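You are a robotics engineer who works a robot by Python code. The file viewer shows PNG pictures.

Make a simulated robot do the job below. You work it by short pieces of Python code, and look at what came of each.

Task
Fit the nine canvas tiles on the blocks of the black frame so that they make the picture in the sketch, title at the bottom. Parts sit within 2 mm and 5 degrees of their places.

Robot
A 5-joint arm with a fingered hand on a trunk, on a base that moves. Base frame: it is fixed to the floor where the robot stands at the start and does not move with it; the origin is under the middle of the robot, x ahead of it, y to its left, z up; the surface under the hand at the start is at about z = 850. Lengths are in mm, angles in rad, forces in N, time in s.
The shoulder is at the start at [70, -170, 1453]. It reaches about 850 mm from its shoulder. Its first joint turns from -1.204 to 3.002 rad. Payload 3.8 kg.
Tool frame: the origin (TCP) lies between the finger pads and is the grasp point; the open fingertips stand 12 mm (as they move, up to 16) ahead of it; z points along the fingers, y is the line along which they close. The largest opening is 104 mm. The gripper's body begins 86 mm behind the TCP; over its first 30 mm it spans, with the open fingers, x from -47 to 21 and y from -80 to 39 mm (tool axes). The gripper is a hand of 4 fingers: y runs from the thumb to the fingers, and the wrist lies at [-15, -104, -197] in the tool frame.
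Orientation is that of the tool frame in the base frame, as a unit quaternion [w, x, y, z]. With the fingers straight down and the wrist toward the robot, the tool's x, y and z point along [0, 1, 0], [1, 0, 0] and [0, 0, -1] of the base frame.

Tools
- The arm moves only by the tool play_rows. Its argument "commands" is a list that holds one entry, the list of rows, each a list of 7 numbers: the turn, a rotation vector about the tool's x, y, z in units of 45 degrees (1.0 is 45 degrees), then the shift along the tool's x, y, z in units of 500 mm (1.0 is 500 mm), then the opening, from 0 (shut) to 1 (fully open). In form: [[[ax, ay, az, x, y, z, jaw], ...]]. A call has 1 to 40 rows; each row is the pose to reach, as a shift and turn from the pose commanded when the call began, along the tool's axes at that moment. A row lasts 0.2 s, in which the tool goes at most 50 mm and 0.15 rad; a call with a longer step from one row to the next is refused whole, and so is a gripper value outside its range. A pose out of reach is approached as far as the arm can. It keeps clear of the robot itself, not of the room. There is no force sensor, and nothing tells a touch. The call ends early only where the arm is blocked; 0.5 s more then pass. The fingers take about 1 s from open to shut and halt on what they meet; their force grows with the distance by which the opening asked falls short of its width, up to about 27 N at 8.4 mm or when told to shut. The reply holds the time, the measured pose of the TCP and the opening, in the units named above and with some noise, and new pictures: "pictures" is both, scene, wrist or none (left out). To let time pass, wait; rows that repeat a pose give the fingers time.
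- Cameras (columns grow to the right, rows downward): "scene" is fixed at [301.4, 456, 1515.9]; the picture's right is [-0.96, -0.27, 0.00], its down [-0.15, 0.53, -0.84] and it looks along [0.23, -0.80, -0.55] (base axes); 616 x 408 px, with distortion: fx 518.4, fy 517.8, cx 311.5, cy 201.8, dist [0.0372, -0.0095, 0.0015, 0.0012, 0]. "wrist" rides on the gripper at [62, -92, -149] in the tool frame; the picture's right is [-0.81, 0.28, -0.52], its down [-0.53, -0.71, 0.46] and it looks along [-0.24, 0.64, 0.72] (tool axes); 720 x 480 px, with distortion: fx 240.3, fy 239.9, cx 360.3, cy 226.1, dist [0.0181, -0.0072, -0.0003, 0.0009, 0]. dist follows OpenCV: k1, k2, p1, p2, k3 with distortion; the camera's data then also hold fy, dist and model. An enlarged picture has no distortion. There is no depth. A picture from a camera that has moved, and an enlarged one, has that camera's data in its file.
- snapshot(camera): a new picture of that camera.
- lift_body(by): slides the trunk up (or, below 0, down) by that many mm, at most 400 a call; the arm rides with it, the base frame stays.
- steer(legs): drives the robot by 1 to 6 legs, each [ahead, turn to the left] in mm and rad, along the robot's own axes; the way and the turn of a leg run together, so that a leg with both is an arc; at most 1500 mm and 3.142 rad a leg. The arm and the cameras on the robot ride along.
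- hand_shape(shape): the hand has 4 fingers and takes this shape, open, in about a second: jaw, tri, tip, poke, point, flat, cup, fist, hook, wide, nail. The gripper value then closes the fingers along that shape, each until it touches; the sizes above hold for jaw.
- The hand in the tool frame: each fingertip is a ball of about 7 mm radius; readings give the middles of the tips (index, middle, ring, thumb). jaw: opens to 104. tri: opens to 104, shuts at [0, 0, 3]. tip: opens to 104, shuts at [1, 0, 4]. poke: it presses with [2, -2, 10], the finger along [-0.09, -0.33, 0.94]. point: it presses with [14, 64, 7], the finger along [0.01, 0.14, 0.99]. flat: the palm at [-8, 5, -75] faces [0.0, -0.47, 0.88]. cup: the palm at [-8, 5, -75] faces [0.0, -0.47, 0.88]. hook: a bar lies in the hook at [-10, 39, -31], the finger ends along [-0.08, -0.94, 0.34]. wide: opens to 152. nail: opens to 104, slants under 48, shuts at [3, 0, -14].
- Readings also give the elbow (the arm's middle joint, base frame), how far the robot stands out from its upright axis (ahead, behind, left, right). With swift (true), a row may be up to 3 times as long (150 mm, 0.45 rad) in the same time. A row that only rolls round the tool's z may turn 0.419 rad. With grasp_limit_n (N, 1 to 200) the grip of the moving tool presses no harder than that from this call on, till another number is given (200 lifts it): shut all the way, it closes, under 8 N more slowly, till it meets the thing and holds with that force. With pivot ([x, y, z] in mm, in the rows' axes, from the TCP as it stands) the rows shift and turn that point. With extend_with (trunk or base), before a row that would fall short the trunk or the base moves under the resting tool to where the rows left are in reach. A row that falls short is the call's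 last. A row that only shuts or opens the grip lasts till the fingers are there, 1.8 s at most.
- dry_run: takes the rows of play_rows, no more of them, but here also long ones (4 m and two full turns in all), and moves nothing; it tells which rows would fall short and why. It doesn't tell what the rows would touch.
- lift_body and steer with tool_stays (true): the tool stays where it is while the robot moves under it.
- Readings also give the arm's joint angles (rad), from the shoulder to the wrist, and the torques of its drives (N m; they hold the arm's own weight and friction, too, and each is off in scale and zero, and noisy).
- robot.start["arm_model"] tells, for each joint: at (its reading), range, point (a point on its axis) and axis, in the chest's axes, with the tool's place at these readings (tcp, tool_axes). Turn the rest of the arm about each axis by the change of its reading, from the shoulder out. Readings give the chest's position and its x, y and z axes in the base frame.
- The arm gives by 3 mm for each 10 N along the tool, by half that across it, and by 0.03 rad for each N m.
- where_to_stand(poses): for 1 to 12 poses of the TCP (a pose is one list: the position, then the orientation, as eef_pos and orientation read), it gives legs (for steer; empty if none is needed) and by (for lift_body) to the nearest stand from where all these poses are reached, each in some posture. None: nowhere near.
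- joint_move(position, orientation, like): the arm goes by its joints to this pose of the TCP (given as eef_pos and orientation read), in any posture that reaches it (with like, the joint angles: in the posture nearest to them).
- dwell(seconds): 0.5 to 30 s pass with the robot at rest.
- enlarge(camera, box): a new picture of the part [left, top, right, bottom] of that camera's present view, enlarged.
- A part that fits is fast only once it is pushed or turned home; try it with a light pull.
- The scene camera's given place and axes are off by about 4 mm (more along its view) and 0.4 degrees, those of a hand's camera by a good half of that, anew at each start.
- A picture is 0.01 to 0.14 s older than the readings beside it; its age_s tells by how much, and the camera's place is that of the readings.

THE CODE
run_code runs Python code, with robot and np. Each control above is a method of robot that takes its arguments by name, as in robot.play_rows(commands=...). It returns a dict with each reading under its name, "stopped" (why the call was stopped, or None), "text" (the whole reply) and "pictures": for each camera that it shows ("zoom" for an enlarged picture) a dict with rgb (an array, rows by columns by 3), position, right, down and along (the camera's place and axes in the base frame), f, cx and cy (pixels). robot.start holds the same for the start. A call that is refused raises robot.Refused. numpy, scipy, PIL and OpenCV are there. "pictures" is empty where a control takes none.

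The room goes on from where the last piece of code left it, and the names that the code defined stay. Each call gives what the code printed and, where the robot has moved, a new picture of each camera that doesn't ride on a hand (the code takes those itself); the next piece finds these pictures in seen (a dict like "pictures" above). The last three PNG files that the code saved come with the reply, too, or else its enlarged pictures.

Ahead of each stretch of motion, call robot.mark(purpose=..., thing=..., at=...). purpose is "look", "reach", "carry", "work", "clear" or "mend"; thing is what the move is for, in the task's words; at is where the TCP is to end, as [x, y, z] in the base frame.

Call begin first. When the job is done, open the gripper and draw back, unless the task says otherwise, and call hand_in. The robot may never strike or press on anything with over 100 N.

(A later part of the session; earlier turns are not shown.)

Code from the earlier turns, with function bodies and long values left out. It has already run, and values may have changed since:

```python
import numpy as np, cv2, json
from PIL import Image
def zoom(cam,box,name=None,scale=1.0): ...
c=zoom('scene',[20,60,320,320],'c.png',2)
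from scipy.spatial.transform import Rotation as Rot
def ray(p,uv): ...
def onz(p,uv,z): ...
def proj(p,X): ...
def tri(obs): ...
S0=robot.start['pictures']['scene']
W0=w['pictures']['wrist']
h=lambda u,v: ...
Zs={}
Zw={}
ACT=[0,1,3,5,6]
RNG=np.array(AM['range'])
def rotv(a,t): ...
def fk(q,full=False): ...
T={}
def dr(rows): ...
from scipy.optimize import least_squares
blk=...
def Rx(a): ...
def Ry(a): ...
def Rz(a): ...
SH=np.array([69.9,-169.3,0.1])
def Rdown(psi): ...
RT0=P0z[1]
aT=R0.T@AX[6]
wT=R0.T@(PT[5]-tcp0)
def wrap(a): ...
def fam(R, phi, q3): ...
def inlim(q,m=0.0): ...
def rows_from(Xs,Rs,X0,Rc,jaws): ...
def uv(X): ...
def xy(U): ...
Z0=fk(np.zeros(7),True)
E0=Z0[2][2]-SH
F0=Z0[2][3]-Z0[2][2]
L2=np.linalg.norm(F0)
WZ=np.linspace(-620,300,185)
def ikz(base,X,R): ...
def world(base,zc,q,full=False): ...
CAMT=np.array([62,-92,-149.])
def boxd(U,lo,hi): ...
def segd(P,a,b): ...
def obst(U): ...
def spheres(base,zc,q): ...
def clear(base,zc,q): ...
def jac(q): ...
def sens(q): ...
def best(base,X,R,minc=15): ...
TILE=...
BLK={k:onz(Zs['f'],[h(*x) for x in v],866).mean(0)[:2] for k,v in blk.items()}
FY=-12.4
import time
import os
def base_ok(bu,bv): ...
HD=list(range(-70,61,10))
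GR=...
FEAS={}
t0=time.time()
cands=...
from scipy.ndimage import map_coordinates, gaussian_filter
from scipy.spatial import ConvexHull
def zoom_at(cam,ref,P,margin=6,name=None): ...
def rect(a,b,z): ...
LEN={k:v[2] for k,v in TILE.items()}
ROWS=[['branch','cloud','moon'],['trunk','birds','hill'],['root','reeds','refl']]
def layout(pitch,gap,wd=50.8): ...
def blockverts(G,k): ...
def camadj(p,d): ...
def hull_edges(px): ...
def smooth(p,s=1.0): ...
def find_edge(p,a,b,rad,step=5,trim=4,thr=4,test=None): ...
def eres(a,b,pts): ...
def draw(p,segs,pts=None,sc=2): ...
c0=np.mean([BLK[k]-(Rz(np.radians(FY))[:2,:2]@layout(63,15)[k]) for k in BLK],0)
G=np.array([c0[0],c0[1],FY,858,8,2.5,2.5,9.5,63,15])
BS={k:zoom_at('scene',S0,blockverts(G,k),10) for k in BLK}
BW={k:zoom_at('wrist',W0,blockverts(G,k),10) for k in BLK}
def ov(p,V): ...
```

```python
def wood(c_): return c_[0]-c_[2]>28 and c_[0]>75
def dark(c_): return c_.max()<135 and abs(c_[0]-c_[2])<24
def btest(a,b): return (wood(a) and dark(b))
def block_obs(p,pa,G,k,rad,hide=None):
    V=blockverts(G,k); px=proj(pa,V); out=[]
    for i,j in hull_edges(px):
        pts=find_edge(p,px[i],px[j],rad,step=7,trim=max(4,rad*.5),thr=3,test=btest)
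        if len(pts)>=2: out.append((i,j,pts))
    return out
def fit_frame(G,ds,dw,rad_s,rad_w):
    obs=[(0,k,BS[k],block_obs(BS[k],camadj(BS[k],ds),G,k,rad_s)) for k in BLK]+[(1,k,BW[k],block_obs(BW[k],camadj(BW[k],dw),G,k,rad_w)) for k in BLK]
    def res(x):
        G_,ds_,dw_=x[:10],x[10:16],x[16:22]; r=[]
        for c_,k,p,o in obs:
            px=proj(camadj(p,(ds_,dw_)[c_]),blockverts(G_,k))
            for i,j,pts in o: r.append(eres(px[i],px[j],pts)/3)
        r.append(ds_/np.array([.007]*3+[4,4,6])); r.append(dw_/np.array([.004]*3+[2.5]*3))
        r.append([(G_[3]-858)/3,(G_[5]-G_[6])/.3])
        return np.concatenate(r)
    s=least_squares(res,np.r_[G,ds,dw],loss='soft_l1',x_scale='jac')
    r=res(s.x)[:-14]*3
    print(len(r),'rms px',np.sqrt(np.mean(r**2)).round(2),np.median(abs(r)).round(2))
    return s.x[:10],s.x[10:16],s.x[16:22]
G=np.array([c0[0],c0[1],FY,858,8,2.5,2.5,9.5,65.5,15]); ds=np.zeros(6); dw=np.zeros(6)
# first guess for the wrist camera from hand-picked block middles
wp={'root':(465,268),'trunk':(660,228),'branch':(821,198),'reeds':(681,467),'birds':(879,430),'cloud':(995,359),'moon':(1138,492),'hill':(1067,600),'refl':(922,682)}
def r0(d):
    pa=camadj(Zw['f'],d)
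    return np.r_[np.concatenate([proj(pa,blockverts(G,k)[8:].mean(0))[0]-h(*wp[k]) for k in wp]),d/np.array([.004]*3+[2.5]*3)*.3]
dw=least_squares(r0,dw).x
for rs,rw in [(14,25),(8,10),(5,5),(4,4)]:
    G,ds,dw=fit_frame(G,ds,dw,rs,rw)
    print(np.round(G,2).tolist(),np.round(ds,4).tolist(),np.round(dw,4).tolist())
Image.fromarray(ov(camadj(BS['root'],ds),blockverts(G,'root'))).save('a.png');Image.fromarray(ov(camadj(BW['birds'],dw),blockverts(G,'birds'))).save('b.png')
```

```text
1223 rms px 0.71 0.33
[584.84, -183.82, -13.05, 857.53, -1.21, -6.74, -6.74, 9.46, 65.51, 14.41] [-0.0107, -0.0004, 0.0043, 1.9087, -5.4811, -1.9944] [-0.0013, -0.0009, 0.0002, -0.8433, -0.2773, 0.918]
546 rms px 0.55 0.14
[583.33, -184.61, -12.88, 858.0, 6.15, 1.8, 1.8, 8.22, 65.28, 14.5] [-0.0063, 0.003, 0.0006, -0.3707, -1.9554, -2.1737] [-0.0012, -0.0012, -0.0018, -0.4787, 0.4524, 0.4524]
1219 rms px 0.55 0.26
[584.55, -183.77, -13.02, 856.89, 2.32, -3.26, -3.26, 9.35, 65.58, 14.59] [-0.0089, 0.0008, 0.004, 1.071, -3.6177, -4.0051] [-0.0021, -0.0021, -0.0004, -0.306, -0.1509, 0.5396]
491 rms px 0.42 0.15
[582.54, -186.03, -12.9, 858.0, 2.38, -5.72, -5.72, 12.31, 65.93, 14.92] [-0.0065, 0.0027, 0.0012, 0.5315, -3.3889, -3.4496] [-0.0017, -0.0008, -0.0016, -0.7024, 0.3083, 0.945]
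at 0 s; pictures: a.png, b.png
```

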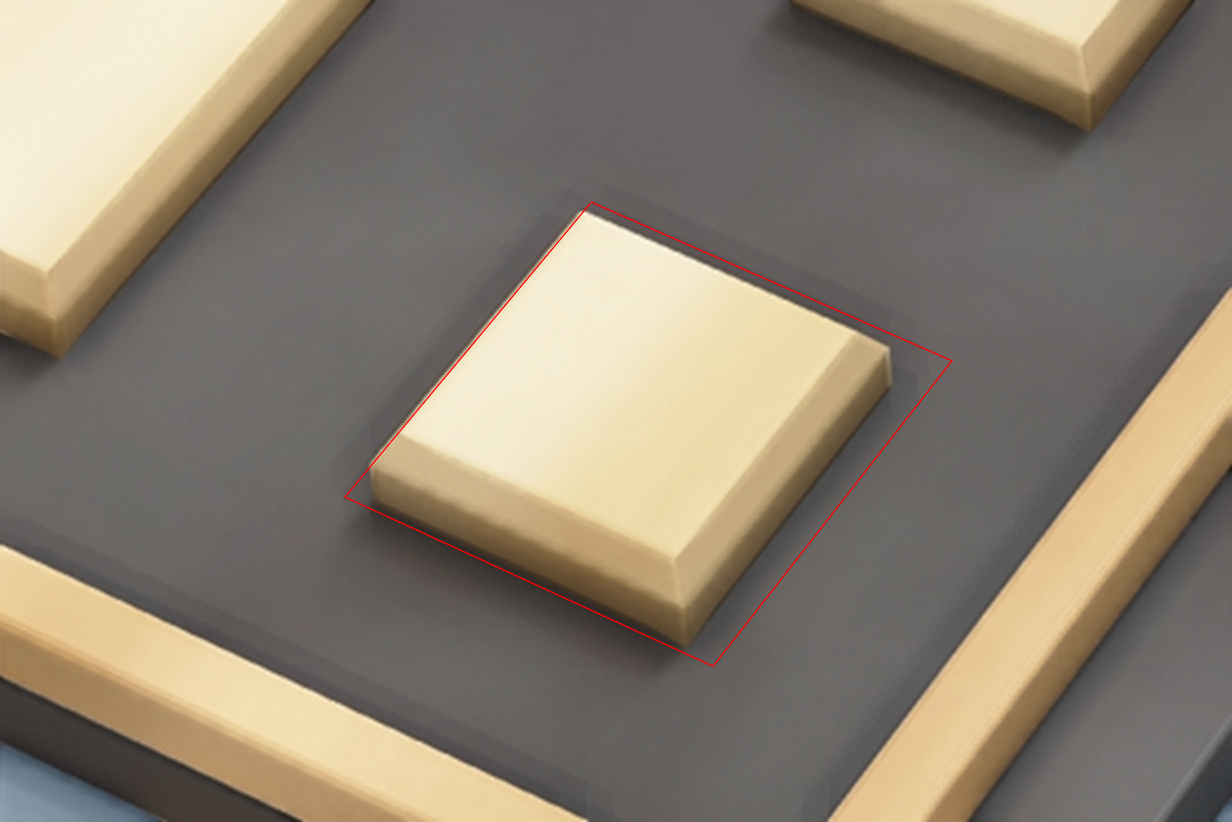

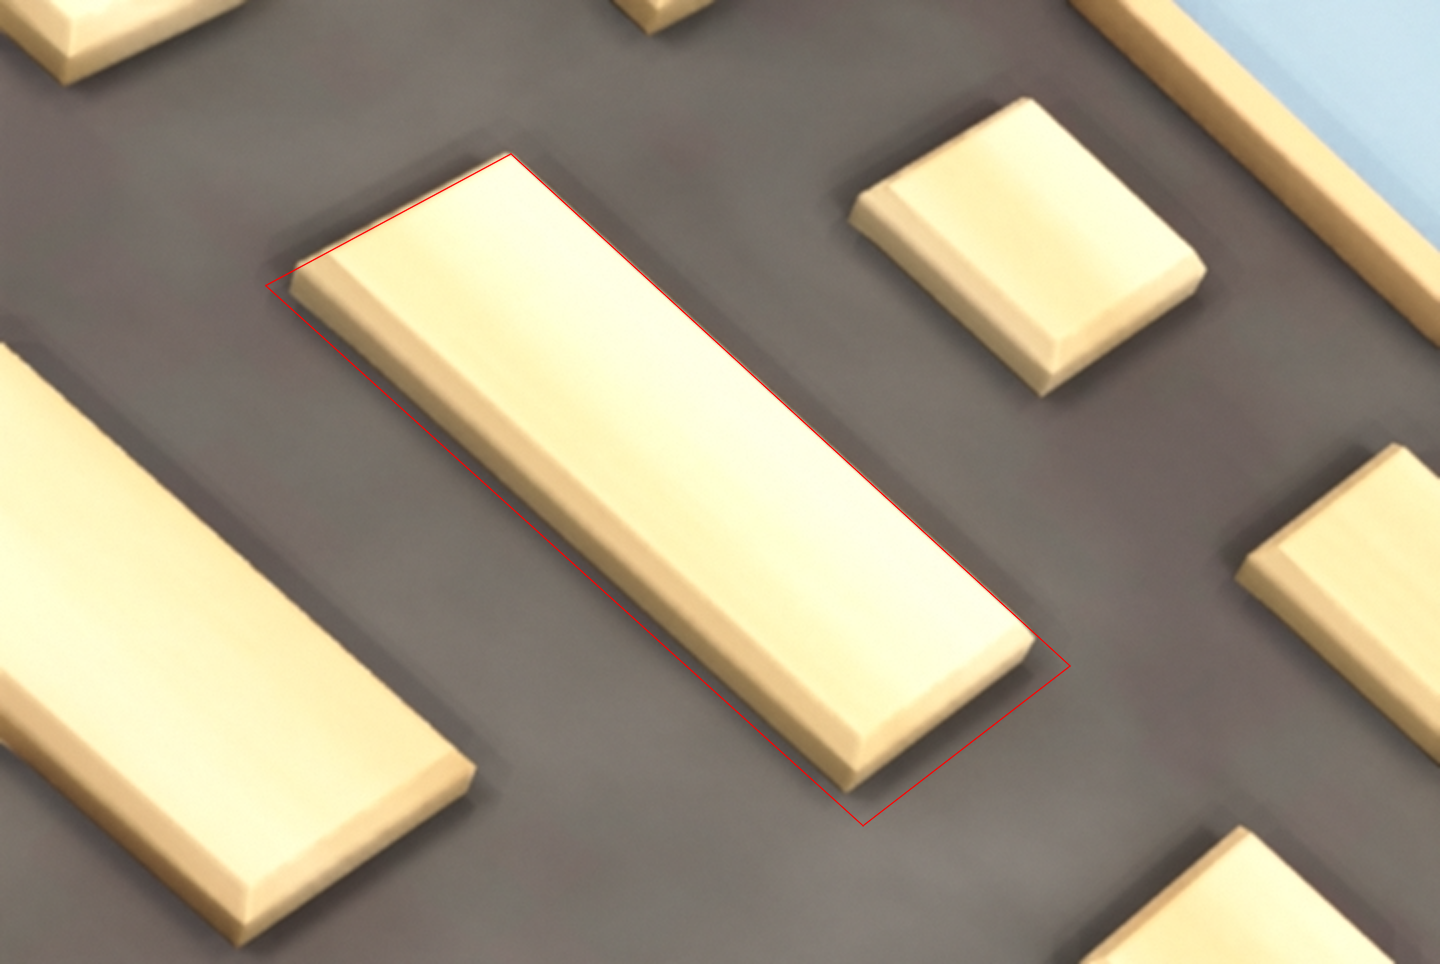

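```python
G=np.array([584.5,-183.8,-13.0,858,8,2.8,2.8,9.3,65.5,14.6])
pp={8:(400,432),9:(675,557),10:(854,326),11:(583,211),4:(371,464),5:(681,602),6:(889,349),0:(372,500),1:(685,646),2:(890,387)}
def r1(x):
    G_=G.copy(); G_[:2]=x[:2]; G_[4:8]=x[2:6]
    px=proj(camadj(BS['root'],ds),blockverts(G_,'root'))
    return np.concatenate([px[i]-h(*v) for i,v in pp.items()])
s=least_squares(r1,np.r_[G[:2],G[4:8]]); print(np.round(s.x,2).tolist(),s.fun)
G[4:8]=s.x[2:6]; SHP=G[4:7].copy()
def fit_frame(G,ds,dw,rad_s,rad_w):
    obs=[(0,k,BS[k],block_obs(BS[k],camadj(BS[k],ds),G,k,rad_s)) for k in BLK]+[(1,k,BW[k],block_obs(BW[k],camadj(BW[k],dw),G,k,rad_w)) for k in BLK]
    def res(x):
        G_,ds_,dw_=x[:10],x[10:16],x[16:22]; r=[]
        for c_,k,p,o in obs:
            px=proj(camadj(p,(ds_,dw_)[c_]),blockverts(G_,k))
            for i,j,pts in o: r.append(eres(px[i],px[j],pts)/3)
        r.append(ds_/np.array([.007]*3+[4,4,6])); r.append(dw_/np.array([.004]*3+[2.5]*3))
        r.append([(G_[3]-858)/3]); r.append((G_[4:7]-SHP)/.05)
        return np.concatenate(r)
    s=least_squares(res,np.r_[G,ds,dw],loss='soft_l1',x_scale='jac')
    r=res(s.x)[:-16]*3
    print(len(r),'rms px',np.sqrt(np.mean(r**2)).round(2),np.median(abs(r)).round(2))
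    return s.x[:10],s.x[10:16],s.x[16:22]
ds=np.array([-0.0089,0.0008,0.004,1.071,-3.6177,-4.0051]);dw=np.array([-0.0021,-0.0021,-0.0004,-0.306,-0.1509,0.5396])
for rs,rw in [(14,20),(8,10),(5,5)]:
    G,ds,dw=fit_frame(G,ds,dw,rs,rw)
    print(np.round(G,2).tolist(),np.round(ds,4).tolist(),np.round(dw,4).tolist())
Image.fromarray(ov(camadj(BS['root'],ds),blockverts(G,'root'))).save('a.png');Image.fromarray(ov(camadj(BW['birds'],dw),blockverts(G,'birds'))).save('b.png')
```

```text
[583.63, -185.59, 8.07, 1.94, 3.1, 9.41] [-0.5 -0.7 -0.7 -0.4  0.3  1.8  0.5 -0.5 -0.6 -0.9  0.6  1.9 -0.9 -0.9  1.1  0.7  0.3 -0.5 -0.1 -0.4]
1206 rms px 0.74 0.33
[584.78, -184.34, -12.93, 857.9, 8.01, 2.09, 3.09, 9.45, 65.32, 14.34] [-0.009, 0.0013, 0.0015, 0.2728, -4.6731, -2.3756] [0.0001, 0.0007, -0.0012, -0.9172, 0.326, 0.7793]
1625 rms px 0.73 0.34
[584.79, -184.32, -12.94, 858.11, 7.89, 2.06, 3.1, 9.45, 65.25, 14.28] [-0.0091, 0.001, 0.0019, 0.5828, -4.6958, -1.6686] [0.0002, 0.0009, -0.0011, -1.0682, 0.2406, 0.8951]
1920 rms px 0.72 0.36
[584.89, -184.43, -12.91, 858.27, 7.86, 2.07, 3.11, 9.44, 65.25, 14.26] [-0.0083, 0.0009, 0.0016, 0.4803, -4.0742, -0.8772] [0.0004, 0.0014, -0.0013, -1.126, 0.2405, 0.815]
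at 0 s; pictures: a.png, b.png
```

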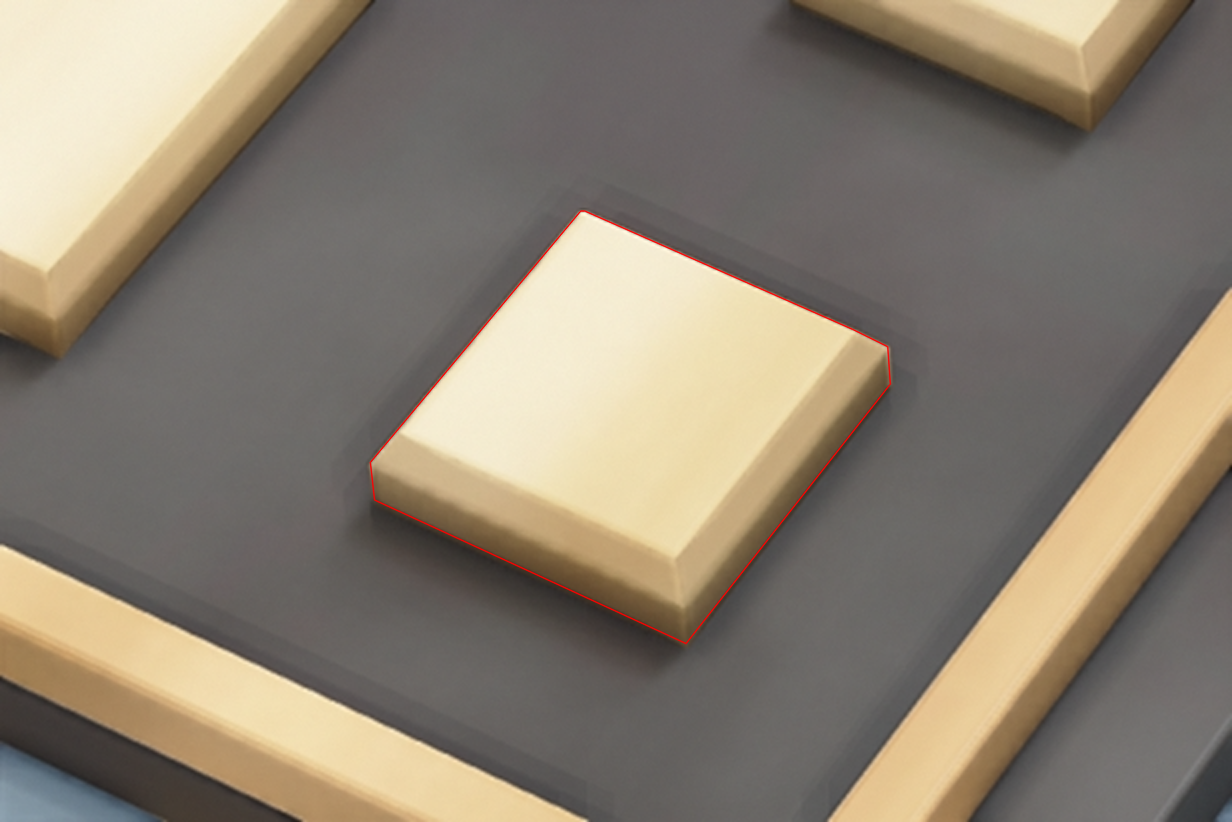

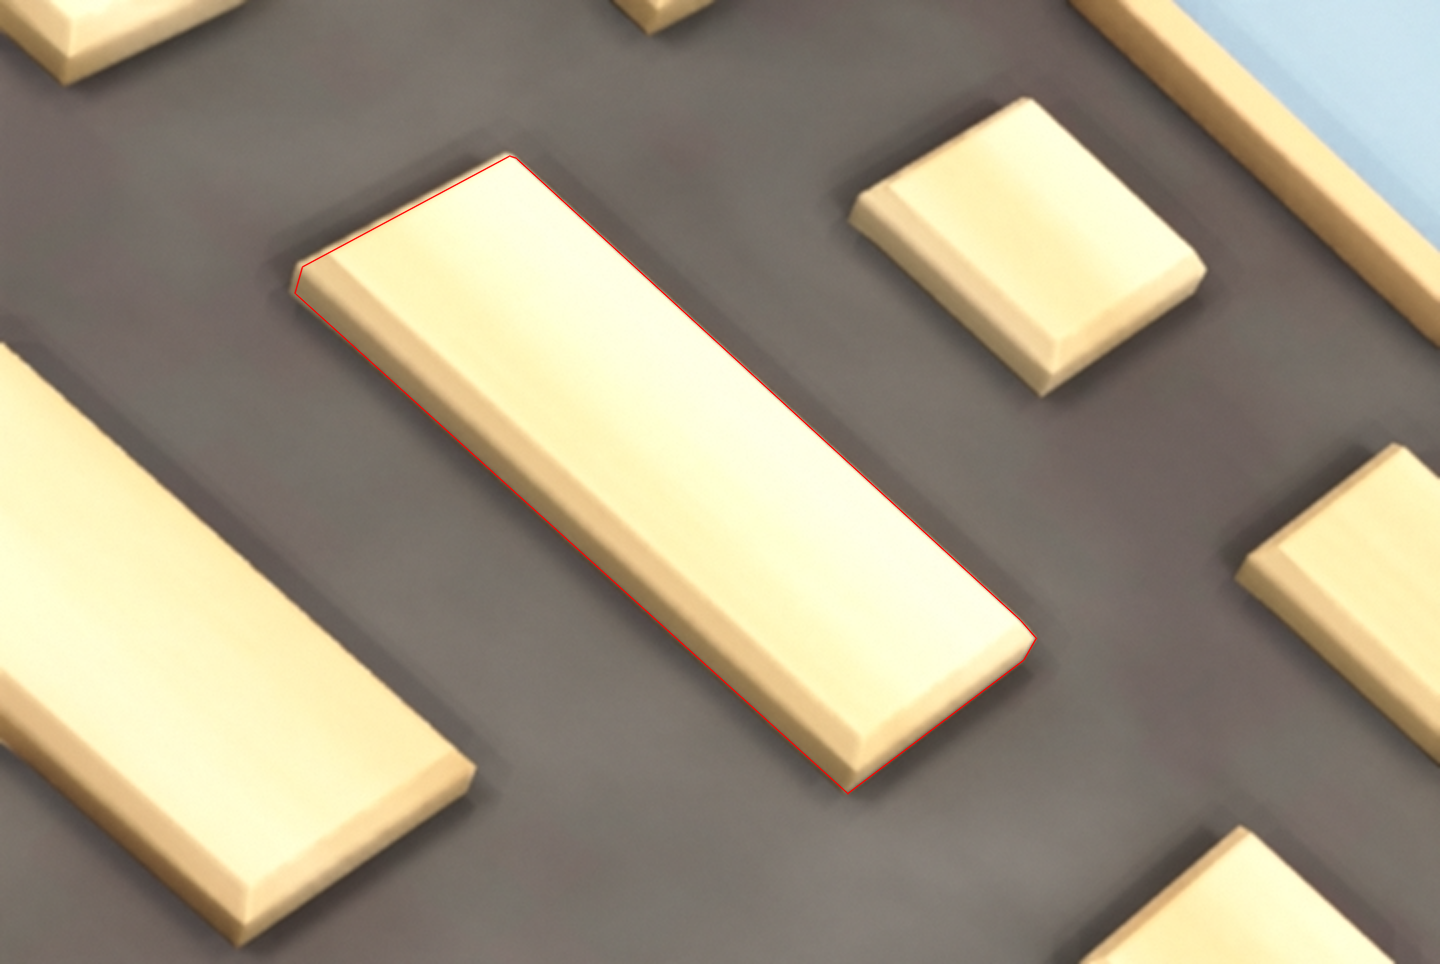

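```python
WID=51.0; TH_=16.0
def tileverts(k,X,R,L=None,Wd=None,H=None):
    """tile frame: origin mid of the bottom, x = picture's up, z = face normal"""
    a=(Wd or WID)/2;b=(L or LEN[k])/2
    return np.vstack([rect(a,b,0),rect(a,b,H or TH_)])@R.T+X
def box_edges(V,C):
    faces={(4,5,6,7):None,(0,1,5,4):None,(1,2,6,5):None,(2,3,7,6):None,(3,0,4,7):None,(0,1,2,3):None}
    cen=V.mean(0); cnt={}
    for f_ in faces:
        m=V[list(f_)].mean(0)
        n=(m-cen)/np.linalg.norm(m-cen); d=(C-m)/np.linalg.norm(C-m)
        if n@d>0:
            for i in range(4):
                e=tuple(sorted((f_[i],f_[(i+1)%4]))); cnt[e]=cnt.get(e,0)+1
    return cnt  # 1: silhouette, 2: inner edge
TS={}; TP={}
for k,(zk,top,bot) in T.items():
    X=onz(camadj(Zs[zk],ds),[h(*x) for x in top],866).mean(0)
    TP[k]=np.array([X[0],X[1],TILE[k][1]-0.3])
    TS[k]=zoom_at('scene',camadj(S0,ds),tileverts(k,np.r_[X[:2],850],Rz(np.radians(TP[k][2]))),5)
def fit_tile_table(k,p,pa,x0,free=False,rads=(8,5,3),z=850):
    x=np.r_[x0,LEN[k],WID,TH_]
    for rad in rads:
        V=tileverts(k,np.r_[x[:2],z],Rz(np.radians(x[2])),*x[3:]); px=proj(pa,V)
        obs=[(i,j,find_edge(p,px[i],px[j],rad,thr=2.5)) for (i,j),c_ in box_edges(V,pa['position']).items() if c_==1]
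        def res(y):
            px=proj(pa,tileverts(k,np.r_[y[:2],z],Rz(np.radians(y[2])),*y[3:]))
            return np.concatenate([eres(px[i],px[j],pts) for i,j,pts in obs]+[(y[3:]-[LEN[k],WID,TH_])*(0.1 if free else 100)])
        s=least_squares(res,x,loss='cauchy',f_scale=.7); x=s.x
    return x,np.median(abs(s.fun)),obs
ims=[]
for k in TP:
    pa=camadj(TS[k],ds); x,e,obs=fit_tile_table(k,TS[k],pa,TP[k],True)
    print(k,np.round(x,2).tolist(),round(e,2))
    V=tileverts(k,np.r_[x[:2],850],Rz(np.radians(x[2])),*x[3:]);px=proj(pa,V)
    ims.append(draw(TS[k],[(px[i],px[j]) for i,j in box_edges(V,pa['position'])],None,1))
Image.fromarray(np.vstack([np.hstack(ims[i*3:i*3+3]) for i in range(3)])).save('a.png')
```

```text
moon [588.06, -563.42, -103.04, 75.62, 50.52, 16.74] 0.09
cloud [618.64, -489.25, 100.98, 50.8, 50.93, 16.62] 0.23
refl [530.53, -465.87, 76.02, 75.66, 50.64, 16.65] 0.06
reeds [614.74, -404.5, -97.8, 101.85, 50.77, 16.59] 0.09
root [521.29, -374.96, -24.45, 50.47, 50.65, 16.75] 0.09
trunk [372.79, -485.0, 69.44, 76.08, 50.56, 16.22] 0.15
birds [416.07, -376.86, 40.07, 101.5, 50.87, 16.54] 0.09
branch [876.68, -139.11, -105.99, 101.95, 50.68, 16.74] 0.06
hill [776.52, -116.86, -7.49, 50.66, 51.26, 16.44] 0.21
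at 0 s; pictures: a.png
```

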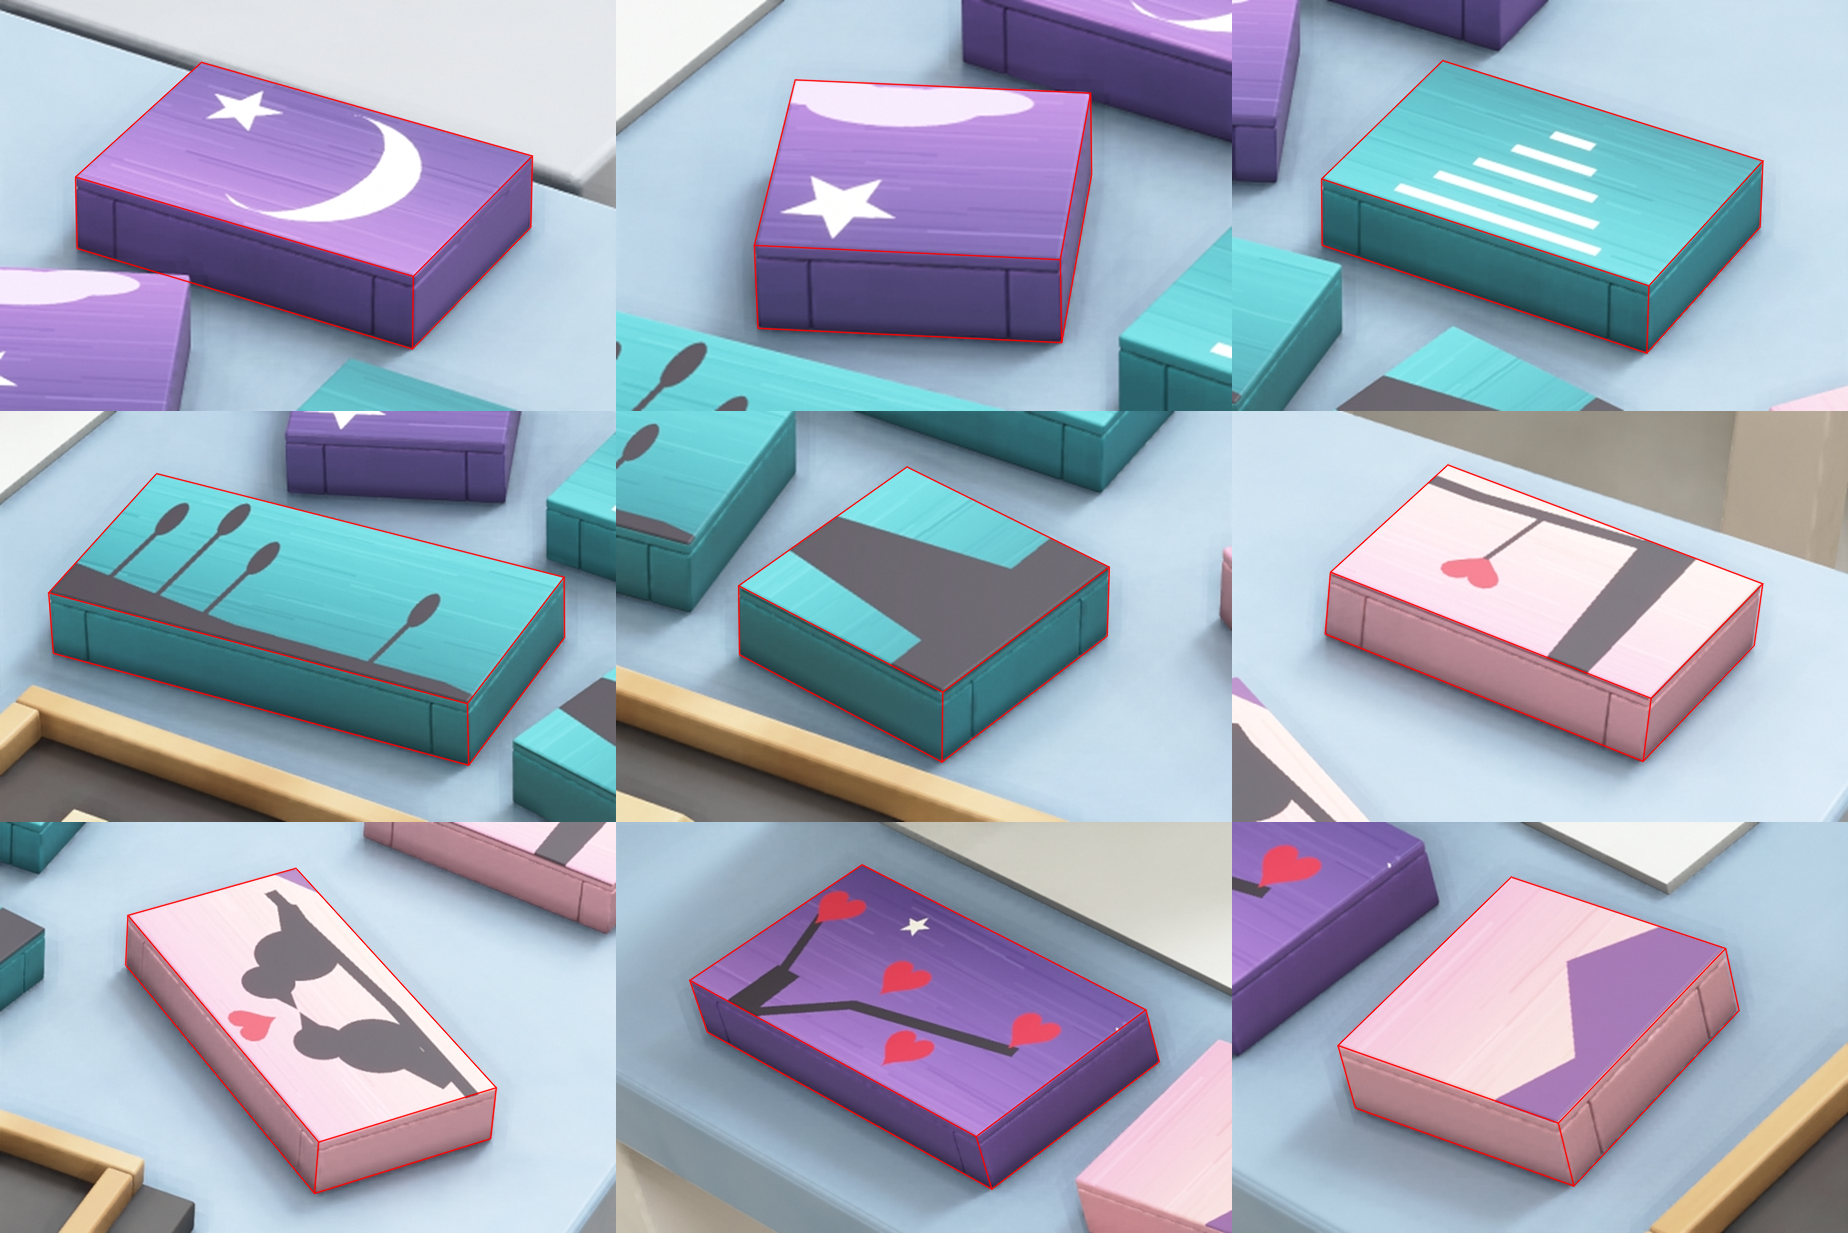

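```python
LEN={k:{50.8:51.,76.2:76.,101.6:102.}[v[2]] for k,v in TILE.items()}; TH_=16.3
G[7:]=[9.5,65,14]; SHP=G[4:7].copy()
for rs,rw in [(8,8),(5,5)]: G,ds,dw=fit_frame(G,ds,dw,rs,rw)
print(np.round(G,2).tolist())
for k in TP:
    x,e,_=fit_tile_table(k,TS[k],camadj(TS[k],ds),TP[k]); TP[k]=x[:3]
def place_xy(k,G_=None):
    G_=G if G_ is None else G_
    return blockverts(G_,k)[:4].mean(0)
def tri_d(P,a,b,c_):
    d=np.min([segd(P,a,b),segd(P,b,c_),segd(P,c_,a)],0)
    def sd(p,q_): return (q_[0]-p[0])*(P[:,1]-p[1])-(q_[1]-p[1])*(P[:,0]-p[0])
    s=np.array([sd(a,b),sd(b,c_),sd(c_,a)]); ins=(s>0).all(0)|(s<0).all(0)
    return np.where(ins,0,d)
ca=camadj(c,ds); Wa=camadj(W0,dw)
for nm,o in [('topL',[(ca,h(348,298)),(Wa,h(744,2))]),('topR',[(ca,h(822,60)),(Wa,h(1075,362))]),('baseL',[(ca,h(490,706)),(Wa,h(604,253))]),('footL',[(ca,h(274,597)),(Wa,h(692,216))]),('gus',[(ca,h(449,315)),(Wa,h(783,136))]),('gus0',[(ca,h(571,622)),(Wa,h(662,298))]),('gusR',[(ca,h(724,163)),(Wa,h(961,321))])]:
    X,e=tri(o); print(nm,uv(X)[0],e)
print('tiles',{k:uv(TP[k][:2])[0].round(0).tolist() for k in TP})
def obst(U):
    d1=boxd(U,(410,-430,0),(1038,147,875))
    P=U[:,[0,2]]
    d2=np.hypot(np.maximum(np.maximum(-380-U[:,1],U[:,1]-44),0),segd(P,(988,853),(835,1115)))
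    dg=np.hypot(np.minimum(abs(U[:,1]+40),abs(U[:,1]+295)),tri_d(P,(988,853),(800,853),(870,1055)))
    d3=boxd(U,(660,-1400,0),(1040,-430,880)); d4=boxd(U,(815,-860,0),(1040,-440,1125)); d5=1040-U[:,0]
    return np.min([d1,d2,dg,d3,d4,d5],0)
def pose_of(k,g,nm):
    if nm=='pick': return np.array([TP[k][0],TP[k][1],870.]),Rdown(np.radians(TP[k][2]+g))
    return place_xy(k)+[0,0,20],Rdown(np.radians(G[2]+g))
def best(base,X,R,minc=8,zlo=980):
    res=[]
    for q,zc in ikz(base,X,R):
        if not(zlo<zc<1480) or not inlim(q,0.06) or q[3]<0.35: continue
        c_=clear(base,zc,q)
        if c_>=minc: res.append((q,zc,c_))
    return res
def rng_(l):
    if not l: return '-'
    o=[];s=l[0];p_=l[0]
    for v in l[1:]+[None]:
        if v is None or v-p_>4: o.append(f'{s}..{p_}'); s=v
        p_=v
    return ','.join(o)
def table(bu,bv,keys,hds):
    b=xy([bu,bv])[0]; print('--- base',bu,bv,b)
    for k in keys:
        for g in GR[k]:
            s=[[hd for hd in hds if best((b[0],b[1],np.radians(hd)),*pose_of(k,g,nm))] for nm in ('pick','put')]
            if s[0] and s[1]: print(k,g,'pick',rng_(s[0]),'| put',rng_(s[1]))
R7=['moon','cloud','refl','reeds','root','trunk','birds']
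for bb in [(110,120),(130,180),(160,250)]: table(*bb,R7,list(range(-40,61,3)))
for bb in [(350,470),(420,480),(500,480),(250,420)]: table(*bb,['branch','hill'],list(range(-70,41,3)))
```

```text
1680 rms px 0.39 0.22
1904 rms px 0.45 0.24
[584.06, -184.03, -12.91, 858.44, 7.81, 2.11, 3.11, 9.46, 65.15, 14.05]
topL [ 837.    41.5 1112.5] [0.1, 0.1]
topR [ 832.  -374.5 1110.9] [1.3, 1.3]
baseL [794.3  42.7 851. ] [0.8, 0.8]
footL [985.7  41.2 854.7] [1.6, 1.6]
gus [ 862.2  -40.  1056.4] [0.3, 0.3]
gus0 [805.7 -39.1 854.1] [2.3, 2.3]
gusR [ 857.2 -289.3 1059.4] [0.8, 0.8]
tiles {'moon': [715.0, -390.0], 'cloud': [724.0, -310.0], 'refl': [633.0, -311.0], 'reeds': [699.0, -229.0], 'root': [601.0, -225.0], 'trunk': [486.0, -370.0], 'birds': [500.0, -255.0], 'branch': [881.0, 95.0], 'hill': [779.0, 91.0]}
--- base 110 120 [137.6  87. ]
moon 0 pick -1..5 | put -40..-34,-4..32
moon 90 pick -19..32,44..47 | put 2..23,59..59
cloud -90 pick -10..35,53..53 | put 23..26
refl 0 pick -7..2 | put -40..-37,-13..14
refl -90 pick -22..32,50..59 | put 14..20
reeds 0 pick 5..14 | put -10..17
reeds 90 pick -13..41,59..59 | put -4..14
root 90 pick -13..8,50..53 | put 5..29
trunk 0 pick -28..-19 | put 8..23,29..35
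trunk -90 pick -37..8,38..50 | put 35..35
birds 0 pick -28..44 | put -25..-19,17..23
birds -90 pick -34..-19,-13..2 | put 23..26
--- base 130 180 [172.6 139.6]
moon 0 pick -7..2 | put -10..29
moon 90 pick -16..23,32..35 | put -4..14
cloud -90 pick -10..29,41..41 | put 17..20
refl 0 pick -7..-1 | put -22..11
refl -90 pick -28..29,47..53 | put 5..14
reeds 0 pick -4..11 | put -40..-28,5..11
reeds 90 pick -19..38,56..59 | put -10..5
root 0 pick -25..17 | put -1..17
root -90 pick -4..2 | put 35..35
root 90 pick -16..-1 | put -1..17
trunk 0 pick -28..-22 | put -7..26
trunk -90 pick -40..14,32..41 | put 29..29
birds 0 pick -31..-1,17..38 | put -40..-31,-7..20
birds -90 pick -7..-1 | put 17..20
--- base 160 250 [219.9 199.3]
moon 0 pick -10..-4 | put -19..23,59..59
moon 90 pick -7..8 | put -10..5
cloud -90 pick -10..17,23..26 | put 8..14
refl -90 pick -31..23,41..44 | put -4..5
reeds 0 pick -10..5 | put -19..5
reeds 90 pick -25..32,50..53 | put -19..-7
root 0 pick -31..14,41..56 | put -37..-25,2..8
root -90 pick -13..-4 | put 26..29
root 90 pick -19..-7 | put -10..5
trunk -90 pick -40..11,29..32 | put 23..23
birds 0 pick -34..-10,20..29,44..44 | put -16..14
birds -90 pick -19..-4,50..53 | put 8..14
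--- base 350 470 [461.  361.8]
branch 0 pick -1..8 | put -40..-1
branch 90 pick -19..26 | put -34..-25
hill 0 pick -28..14 | put -49..11,26..32
hill -90 pick -7..5 | put -40..-25
--- base 420 480 [531.2 353.1]
branch 0 pick -4..5 | put -49..-7
branch 90 pick -25..14 | put -40..-37
hill 0 pick -37..5 | put -55..5,20..26
hill -90 pick -13..5 | put -49..-31
--- base 500 480 [608.4 332.1]
branch 0 pick -7..5 | put -58..-13
branch 90 pick -31..5 | put -46..-46
hill 0 pick -43..-1 | put -61..-1,14..20
hill -90 pick -16..17 | put -58..-37
--- base 250 420 [351.4 339.8]
branch 0 pick 11..20 | put -28..11
branch 90 pick -7..38 | put -19..-10
hill 0 pick -16..26 | put -40..20,35..38
hill -90 pick 2..14 | put -28..-13
at 0 s; pictures: none, as the robot has not moved
```

```python
def cons(q):
    J=jac(q); U_,S_,_=np.linalg.svd(np.diag([1,1,1,300,300,300])@J); n=U_[:,5]
    nt=np.linalg.norm(n[3:5])+1e-9
    return np.degrees(10*np.linalg.norm(n[:2])/(300*nt)),np.degrees(10*abs(n[2])/(300*nt)),abs(n[5])/nt,S_[4]
def margin(q): return min(min(q[i]-RNG[i,0],RNG[i,1]-q[i]) for i in ACT)
def show(bu,bv,hd,k,g,nm):
    b=xy([bu,bv])[0]
    for q,zc,c_ in best((b[0],b[1],np.radians(hd)),*pose_of(k,g,nm),zlo=900):
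        print(f'{k:6s} {g:4d} {nm:4s} hd {hd:3d} q',np.round(q[ACT],2).tolist(),f'zc {zc:.0f} clr {c_:.0f} mg {margin(q):.2f} tilt/10xy,10z,yaw,smin',np.round(cons(q),1).tolist())
for a_ in [(-2,'moon',0),(8,'moon',90),(18,'cloud',-90),(-4,'refl',0),(9,'refl',-90),(8,'reeds',0),(0,'reeds',90),(8,'root',0),(-4,'birds',0),(18,'birds',0),(8,'birds',0)]:
    for nm in ('pick','put'): show(130,180,*a_,nm)
show(130,180,-25,'trunk',0,'pick');show(130,180,8,'trunk',0,'put');show(130,180,8,'trunk',-90,'pick');show(130,180,29,'trunk',-90,'put')
for a_ in [(12,'branch',0),(12,'hill',0)]:
    for nm in ('pick','put'): show(250,420,*a_,nm)
```

```text
moon      0 pick hd  -2 q [0.6, 0.78, 0.61, -1.19, 1.32] zc 1319 clr 38 mg 0.58 tilt/10xy,10z,yaw,smin [2.0, 0.8, 0.4, 68.3]
moon      0 put  hd  -2 q [-1.01, 2.15, 1.88, -0.45, 2.3] zc 1255 clr 48 mg 0.14 tilt/10xy,10z,yaw,smin [0.8, 2.1, 0.4, 95.2]
moon     90 pick hd   8 q [-0.97, 1.62, 0.78, 0.57, 1.92] zc 1223 clr 39 mg 0.18 tilt/10xy,10z,yaw,smin [3.5, 2.0, 0.5, 145.5]
moon     90 put  hd   8 q [-1.03, 1.96, 1.27, 0.96, 0.92] zc 1236 clr 48 mg 0.13 tilt/10xy,10z,yaw,smin [2.3, 1.9, 0.2, 155.7]
cloud   -90 pick hd  18 q [-0.92, 1.43, 0.71, 0.79, 1.53] zc 1268 clr 39 mg 0.23 tilt/10xy,10z,yaw,smin [2.9, 1.8, 0.5, 143.1]
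cloud   -90 put  hd  18 q [0.0, 0.57, 1.49, -1.81, 2.01] zc 1403 clr 48 mg 0.20 tilt/10xy,10z,yaw,smin [1.0, 0.6, 0.1, 137.3]
refl      0 pick hd  -4 q [-1.04, 2.06, 0.65, 1.66, 0.84] zc 1083 clr 39 mg 0.11 tilt/10xy,10z,yaw,smin [2.5, 0.5, 0.2, 156.4]
refl      0 put  hd  -4 q [-0.94, 1.65, 2.17, -0.7, 1.78] zc 1292 clr 48 mg 0.21 tilt/10xy,10z,yaw,smin [4.0, 4.5, 0.5, 61.2]
refl    -90 pick hd   9 q [-0.91, 1.33, 1.19, 0.13, 1.65] zc 1359 clr 39 mg 0.25 tilt/10xy,10z,yaw,smin [2.7, 3.0, 0.2, 108.8]
refl    -90 put  hd   9 q [-0.32, 0.59, 1.79, -1.75, 2.06] zc 1416 clr 48 mg 0.26 tilt/10xy,10z,yaw,smin [1.0, 0.7, 0.1, 151.2]
reeds     0 pick hd   8 q [0.18, 0.65, 0.91, -1.21, 1.69] zc 1447 clr 39 mg 0.80 tilt/10xy,10z,yaw,smin [0.9, 0.8, 0.1, 84.3]
reeds     0 put  hd   8 q [-0.94, 1.48, 2.4, -1.04, 1.78] zc 1280 clr 48 mg 0.11 tilt/10xy,10z,yaw,smin [3.0, 1.9, 0.5, 35.4]
reeds    90 pick hd   0 q [-0.95, 1.85, 1.5, -0.01, 1.96] zc 1259 clr 39 mg 0.20 tilt/10xy,10z,yaw,smin [4.4, 5.6, 0.5, 108.8]
reeds    90 put  hd   0 q [-1.0, 2.07, 1.94, 0.36, 0.91] zc 1263 clr 48 mg 0.15 tilt/10xy,10z,yaw,smin [4.6, 4.5, 0.2, 131.4]
root      0 pick hd   8 q [-0.89, 1.24, 1.59, -0.36, 1.69] zc 1384 clr 39 mg 0.26 tilt/10xy,10z,yaw,smin [1.7, 1.6, 0.1, 84.9]
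root      0 put  hd   8 q [-0.44, 0.42, 2.35, -1.33, 0.66] zc 1317 clr 47 mg 0.16 tilt/10xy,10z,yaw,smin [1.1, 0.4, 0.5, 104.2]
birds     0 pick hd  -4 q [-1.08, 1.57, 1.42, 0.59, 0.91] zc 1337 clr 39 mg 0.08 tilt/10xy,10z,yaw,smin [2.4, 3.9, 0.4, 140.2]
birds     0 put  hd  -4 q [-1.02, 2.35, 2.23, -0.79, 2.48] zc 1239 clr 48 mg 0.13 tilt/10xy,10z,yaw,smin [0.3, 1.4, 0.4, 77.9]
birds     0 pick hd  18 q [-1.08, 1.08, 1.04, 0.79, 0.76] zc 1407 clr 39 mg 0.07 tilt/10xy,10z,yaw,smin [1.6, 2.7, 0.6, 126.2]
birds     0 put  hd  18 q [-0.84, 1.11, 1.95, -0.73, 1.53] zc 1379 clr 48 mg 0.32 tilt/10xy,10z,yaw,smin [1.3, 0.5, 0.1, 69.9]
birds     0 put  hd   8 q [-1.0, 1.78, 2.18, -0.83, 2.08] zc 1288 clr 48 mg 0.15 tilt/10xy,10z,yaw,smin [1.9, 3.0, 0.1, 48.4]
trunk     0 pick hd -25 q [-1.03, 2.22, 0.99, 1.43, 0.76] zc 1119 clr 39 mg 0.13 tilt/10xy,10z,yaw,smin [2.2, 0.8, 0.0, 145.0]
trunk     0 put  hd   8 q [-0.28, 0.34, 1.8, -0.93, 0.56] zc 1438 clr 47 mg 0.72 tilt/10xy,10z,yaw,smin [0.9, 0.3, 0.6, 149.1]
trunk   -90 pick hd   8 q [-0.77, 0.94, 0.87, 0.33, 1.32] zc 1456 clr 39 mg 0.39 tilt/10xy,10z,yaw,smin [1.5, 1.5, 0.3, 88.3]
trunk   -90 put  hd  29 q [-0.19, 0.48, 1.67, -1.91, 2.29] zc 1433 clr 48 mg 0.09 tilt/10xy,10z,yaw,smin [1.0, 0.6, 0.3, 152.6]
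branch    0 pick hd  12 q [0.33, 0.67, 1.1, -1.65, 1.76] zc 1346 clr 29 mg 0.35 tilt/10xy,10z,yaw,smin [1.2, 0.5, 0.1, 106.6]
hill      0 pick hd  12 q [-0.92, 1.41, 1.64, -0.28, 1.68] zc 1351 clr 39 mg 0.23 tilt/10xy,10z,yaw,smin [3.3, 4.0, 0.1, 88.1]
hill      0 put  hd  12 q [-0.77, 0.93, 0.74, 0.51, 1.26] zc 1459 clr 48 mg 0.38 tilt/10xy,10z,yaw,smin [1.8, 1.8, 0.4, 86.5]
at 0 s; pictures: none, as the robot has not moved
```

```python
def rect_d(P,cx,yaw,a,b):
    Lc=(P-cx)@Rz(np.radians(yaw))[:2,:2]; d=abs(Lc)-[a,b]
    return np.linalg.norm(np.maximum(d,0),axis=1)+np.minimum(d.max(1),0)
def gw(k,g): return WID if g in (0,180) else LEN[k]
for k in TP:
    for g in GR[k]:
        X,R=pose_of(k,g,'pick'); w_=gw(k,g)/2+7
        P=(X+np.array([[0,-w_,0],[6,w_,0],[-11,w_,0]])@R.T)[:,:2]
        o={j:rect_d(P,TP[j][:2],TP[j][2],WID/2,LEN[j]/2)-7 for j in TP if j!=k}
        o['frame']=rect_d(P,G[:2],G[2],112,150)-7
        print(k,g,{j:v.round(0).tolist() for j,v in o.items() if v.min()<16})
def good(base,k,g,nm):
    for q,zc,c_ in best(base,*pose_of(k,g,nm)):
        cs=cons(q)
        if margin(q)>=0.11 and zc<1455 and cs[3]>55 and cs[0]<(3.2 if nm=='put' else 4.5): return q,zc
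t0=time.time(); GD={}
HB=list(range(-36,41,2))
CB=[(bu,bv) for bu in (60,90,120,140,160) for bv in (60,110,160,210,260,300) if base_ok(bu,bv)]
for bu,bv in CB:
    b=xy([bu,bv])[0]
    for k in R7:
        for g in GR[k]:
            if gw(k,g)>100 or (k,g) in (('cloud',0),('cloud',180)): continue
            for nm in ('pick','put'):
                GD[bu,bv,k,g,nm]=[hd for hd in HB if good((b[0],b[1],np.radians(hd)),k,g,nm)]
    print(bu,bv,' '.join(f"{k}{g}:{rng_(GD[bu,bv,k,g,'pick'])}|{rng_(GD[bu,bv,k,g,'put'])};" for k in R7 for g in GR[k] if GD.get((bu,bv,k,g,'pick')) and GD.get((bu,bv,k,g,'put'))))
print(time.time()-t0)
```

```text
moon 0 {'cloud': [6.0, 71.0, 72.0]}
moon 90 {}
cloud 0 {}
cloud -90 {}
cloud 180 {'moon': [77.0, 20.0, 13.0]}
refl 0 {'reeds': [77.0, 23.0, 11.0]}
refl -90 {'cloud': [96.0, 6.0, 13.0]}
reeds 0 {}
reeds 90 {'root': [9.0, 119.0, 123.0]}
root 0 {'reeds': [70.0, 6.0, 11.0]}
root -90 {'frame': [12.0, 76.0, 73.0]}
root 90 {'frame': [75.0, 10.0, 14.0]}
trunk 0 {}
trunk -90 {}
birds 0 {}
birds -90 {}
branch 0 {}
branch 90 {'hill': [12.0, 128.0, 125.0]}
hill 0 {'branch': [76.0, 13.0, 11.0]}
hill -90 {}
hill 90 {}
60 60 moon0:6..12|-26..-22,36..40; moon90:-12..10,16..40|8..28; cloud-90:-6..40|30..32; refl0:-2..8|-32..-24,22..22; refl-90:-14..4,16..32|22..24; reeds0:12..20|2..32; root0:-36..-32,22..26|22..40; trunk0:-22..-14|16..40; birds0:2..10,20..32|-4..0,36..38;
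60 110 moon0:4..10|-36..-32,30..40; moon90:-12..32,40..40|6..24; cloud-90:-4..36|26..28; refl0:2..8|-36..-34,-6..4,16..20; refl-90:-18..2,14..40|16..18; reeds0:8..18|-10..-6,16..26; root0:14..24|12..36; trunk0:-22..-14|6..40; birds0:-24..6,22..38|-18..-16,32..32;
60 160 moon0:6..12|-4..-4,28..38; moon90:-4..20|6..20; cloud-90:0..26,32..34|20..24; refl-90:-20..0,12..36|10..14; reeds0:4..14|-32..-22,22..22; root0:-16..-16,6..6,12..24|0..30; trunk0:-18..-16|-4..2,36..38; trunk-90:-34..-18,-4..16,38..40|30..30; birds0:-24..4,22..40|-36..-26,26..30;
60 210 moon0:16..18|-8..12,24..38; refl-90:-22..32|4..10; reeds0:2..10|-36..-34,-6..4,16..20; root0:-20..2,12..28|18..24; root-90:-2..6|28..28; trunk-90:-36..-18,-6..22,36..40|26..26; birds0:-24..2,20..34|-36..-36,-6..-2,8..14,20..28;
60 260 refl-90:-20..24,34..38|-2..4; reeds0:0..8|-12..2,10..18; root0:-22..-2,10..34|-36..-24,20..20; root-90:-6..6|22..22; root90:0..6|10..10; trunk-90:-34..16,32..34|20..22; birds0:-22..4,18..26|-10..8,18..26;
60 300 refl-90:-14..16,22..22|-6..2; reeds0:0..6|-16..-2,8..18; root0:-24..-4,8..32|-36..-34,-6..4,16..18; root-90:-8..2|16..18; trunk-90:-32..12,22..26|16..18; birds0:-20..18|-14..4,16..26;
90 60 moon0:2..10|-26..-22,34..38; moon90:-16..6,16..40|6..24; cloud-90:-10..40|30..30; refl0:-6..4|-36..-24,18..18; refl-90:-16..2,12..26|24..24; reeds0:10..18|4..16,22..26; root0:-36..-34,18..20|38..40; trunk0:-26..-18|18..40; birds0:2..2,26..28|-4..6,26..34;
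90 110 moon0:0..8|-36..-32,26..34; moon90:-16..34|2..20; cloud-90:-10..38|24..26; refl0:-6..2|-36..-34,-8..0,14..16; refl-90:-20..-2,10..28|16..18; reeds0:6..14|-10..22; root0:6..20|20..32; trunk0:-26..-18|8..26,32..40; birds0:-26..-2,26..32|-18..-16,28..28;
90 160 moon0:0..6|-6..-2,12..14,24..32; moon90:-12..24,32..36|0..16; cloud-90:-6..30,38..40|20..22; refl0:4..4|-14..0,8..14; refl-90:-22..-4,8..34|10..14; reeds0:2..12|-34..-22,16..16; root0:-18..2,8..20|2..26; trunk0:-24..-20|-4..12,22..34; birds0:-28..-4,26..40|-36..-26,24..26;
90 210 moon0:2..12|-10..8,22..32; cloud-90:2..18|14..20; refl-90:-24..-4,6..30|2..8; reeds0:-2..10|-36..-34,-8..0,14..16; root0:-22..-2,8..22|-12..-12,6..20; root-90:-4..2|28..28; trunk-90:-36..-22,-8..20,34..40|26..26; birds0:-28..-4,24..34|-36..-36,-6..10,16..24;
90 260 refl-90:-24..24,36..40|-4..4; reeds0:-4..6|-14..0,6..14; root0:-24..-6,6..26|-36..-26,16..16; root-90:-8..2|22..24; trunk-90:-36..16,32..34|20..22; birds0:-26..-4,24..28|-12..4,14..22;
90 300 refl-90:-20..18,26..30|-8..0; reeds0:-4..2|-20..-6,4..14; root0:-26..-6,6..30|-36..-34,-8..-2,14..14; root-90:-10..0|18..18; trunk-90:-34..12,22..26|16..18; birds0:-24..-2,20..20|-16..0,12..22;
120 60 moon0:-2..8|-26..-22,30..32; moon90:-18..2,14..38|2..20; cloud-90:-14..6,12..40|30..30; refl0:-10..0|-34..-24,12..14; refl-90:-20..-2,8..20|24..24; trunk0:-30..-22|22..40;
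120 110 moon0:-4..6|-36..-32,16..16,22..30; moon90:-20..34|0..16; cloud-90:-12..38|26..26; refl0:-10..-4|-36..-36,-10..-6,10..12; refl-90:-22..-6,6..22|16..18; reeds0:4..12|-8..18; trunk0:-30..-22|10..26,32..36; birds0:-22..-8,28..28|-18..-16,22..24;
120 160 moon0:-4..4|-8..10,20..28; moon90:-18..26,36..40|-2..12; cloud-90:-12..32|20..22; refl0:-6..-4|-18..-4,4..12; refl-90:-24..-8,6..32|10..14; reeds0:0..10|-34..-24,10..14; root0:-20..-2,4..16|10..14; trunk0:-28..-24|-2..30; birds0:-30..-10,28..40|-36..-28,20..20;
120 210 moon0:-4..0|-12..6,18..28; moon90:-10..16|-4..8; cloud-90:-6..22,30..32|14..18; refl-90:-26..-8,4..30|2..8; reeds0:-4..8|-36..-36,-10..-6,10..10; root0:-24..-6,4..16|-10..16; root-90:-6..0|30..30; trunk0:-24..-22|-18..-16,20..24; trunk-90:-36..-26,-12..18,32..40|26..26; birds0:-30..-10,28..36|-8..6,14..20;
120 260 moon0:2..14|-16..0,16..28; refl-90:-26..24,38..40|-4..2; reeds0:-6..4|-18..-4,4..10; root0:-28..-8,2..20|-34..-26,10..12; root-90:-10..-2|24..24; trunk-90:-36..14,30..34|20..22; birds0:-30..-10,26..28|-14..2,10..18;
120 300 refl-90:-24..20,28..32|-10..-2; reeds0:-8..0|-22..-8,2..10; root0:-28..-10,2..28|-36..-36,10..10; root-90:-14..-2|18..20; trunk-90:-36..10,24..26|16..18; birds0:-28..-10|-18..-4,8..18;
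140 260 moon0:-4..2|-18..-2,14..24; cloud-90:0..10|8..14; refl-90:-28..24,40..40|-6..2; reeds0:-8..4|-18..-6,0..8; root0:-30..-12,0..16|-34..-26,8..10; root-90:-12..-4|24..24; trunk-90:-36..14,28..32|20..22; birds0:-32..-14,28..28|-16..-2,8..16;
140 300 refl-90:-26..20,30..34|-12..-2; reeds0:-10..0|-24..-12,-2..8; root0:-30..-12,0..22|-36..-36,8..8; root-90:-14..-4|18..20; trunk-90:-36..10,26..26|16..18; birds0:-30..-14|-20..-6,6..14;
37.23745346069336
at 0 s; pictures: none, as the robot has not moved
```

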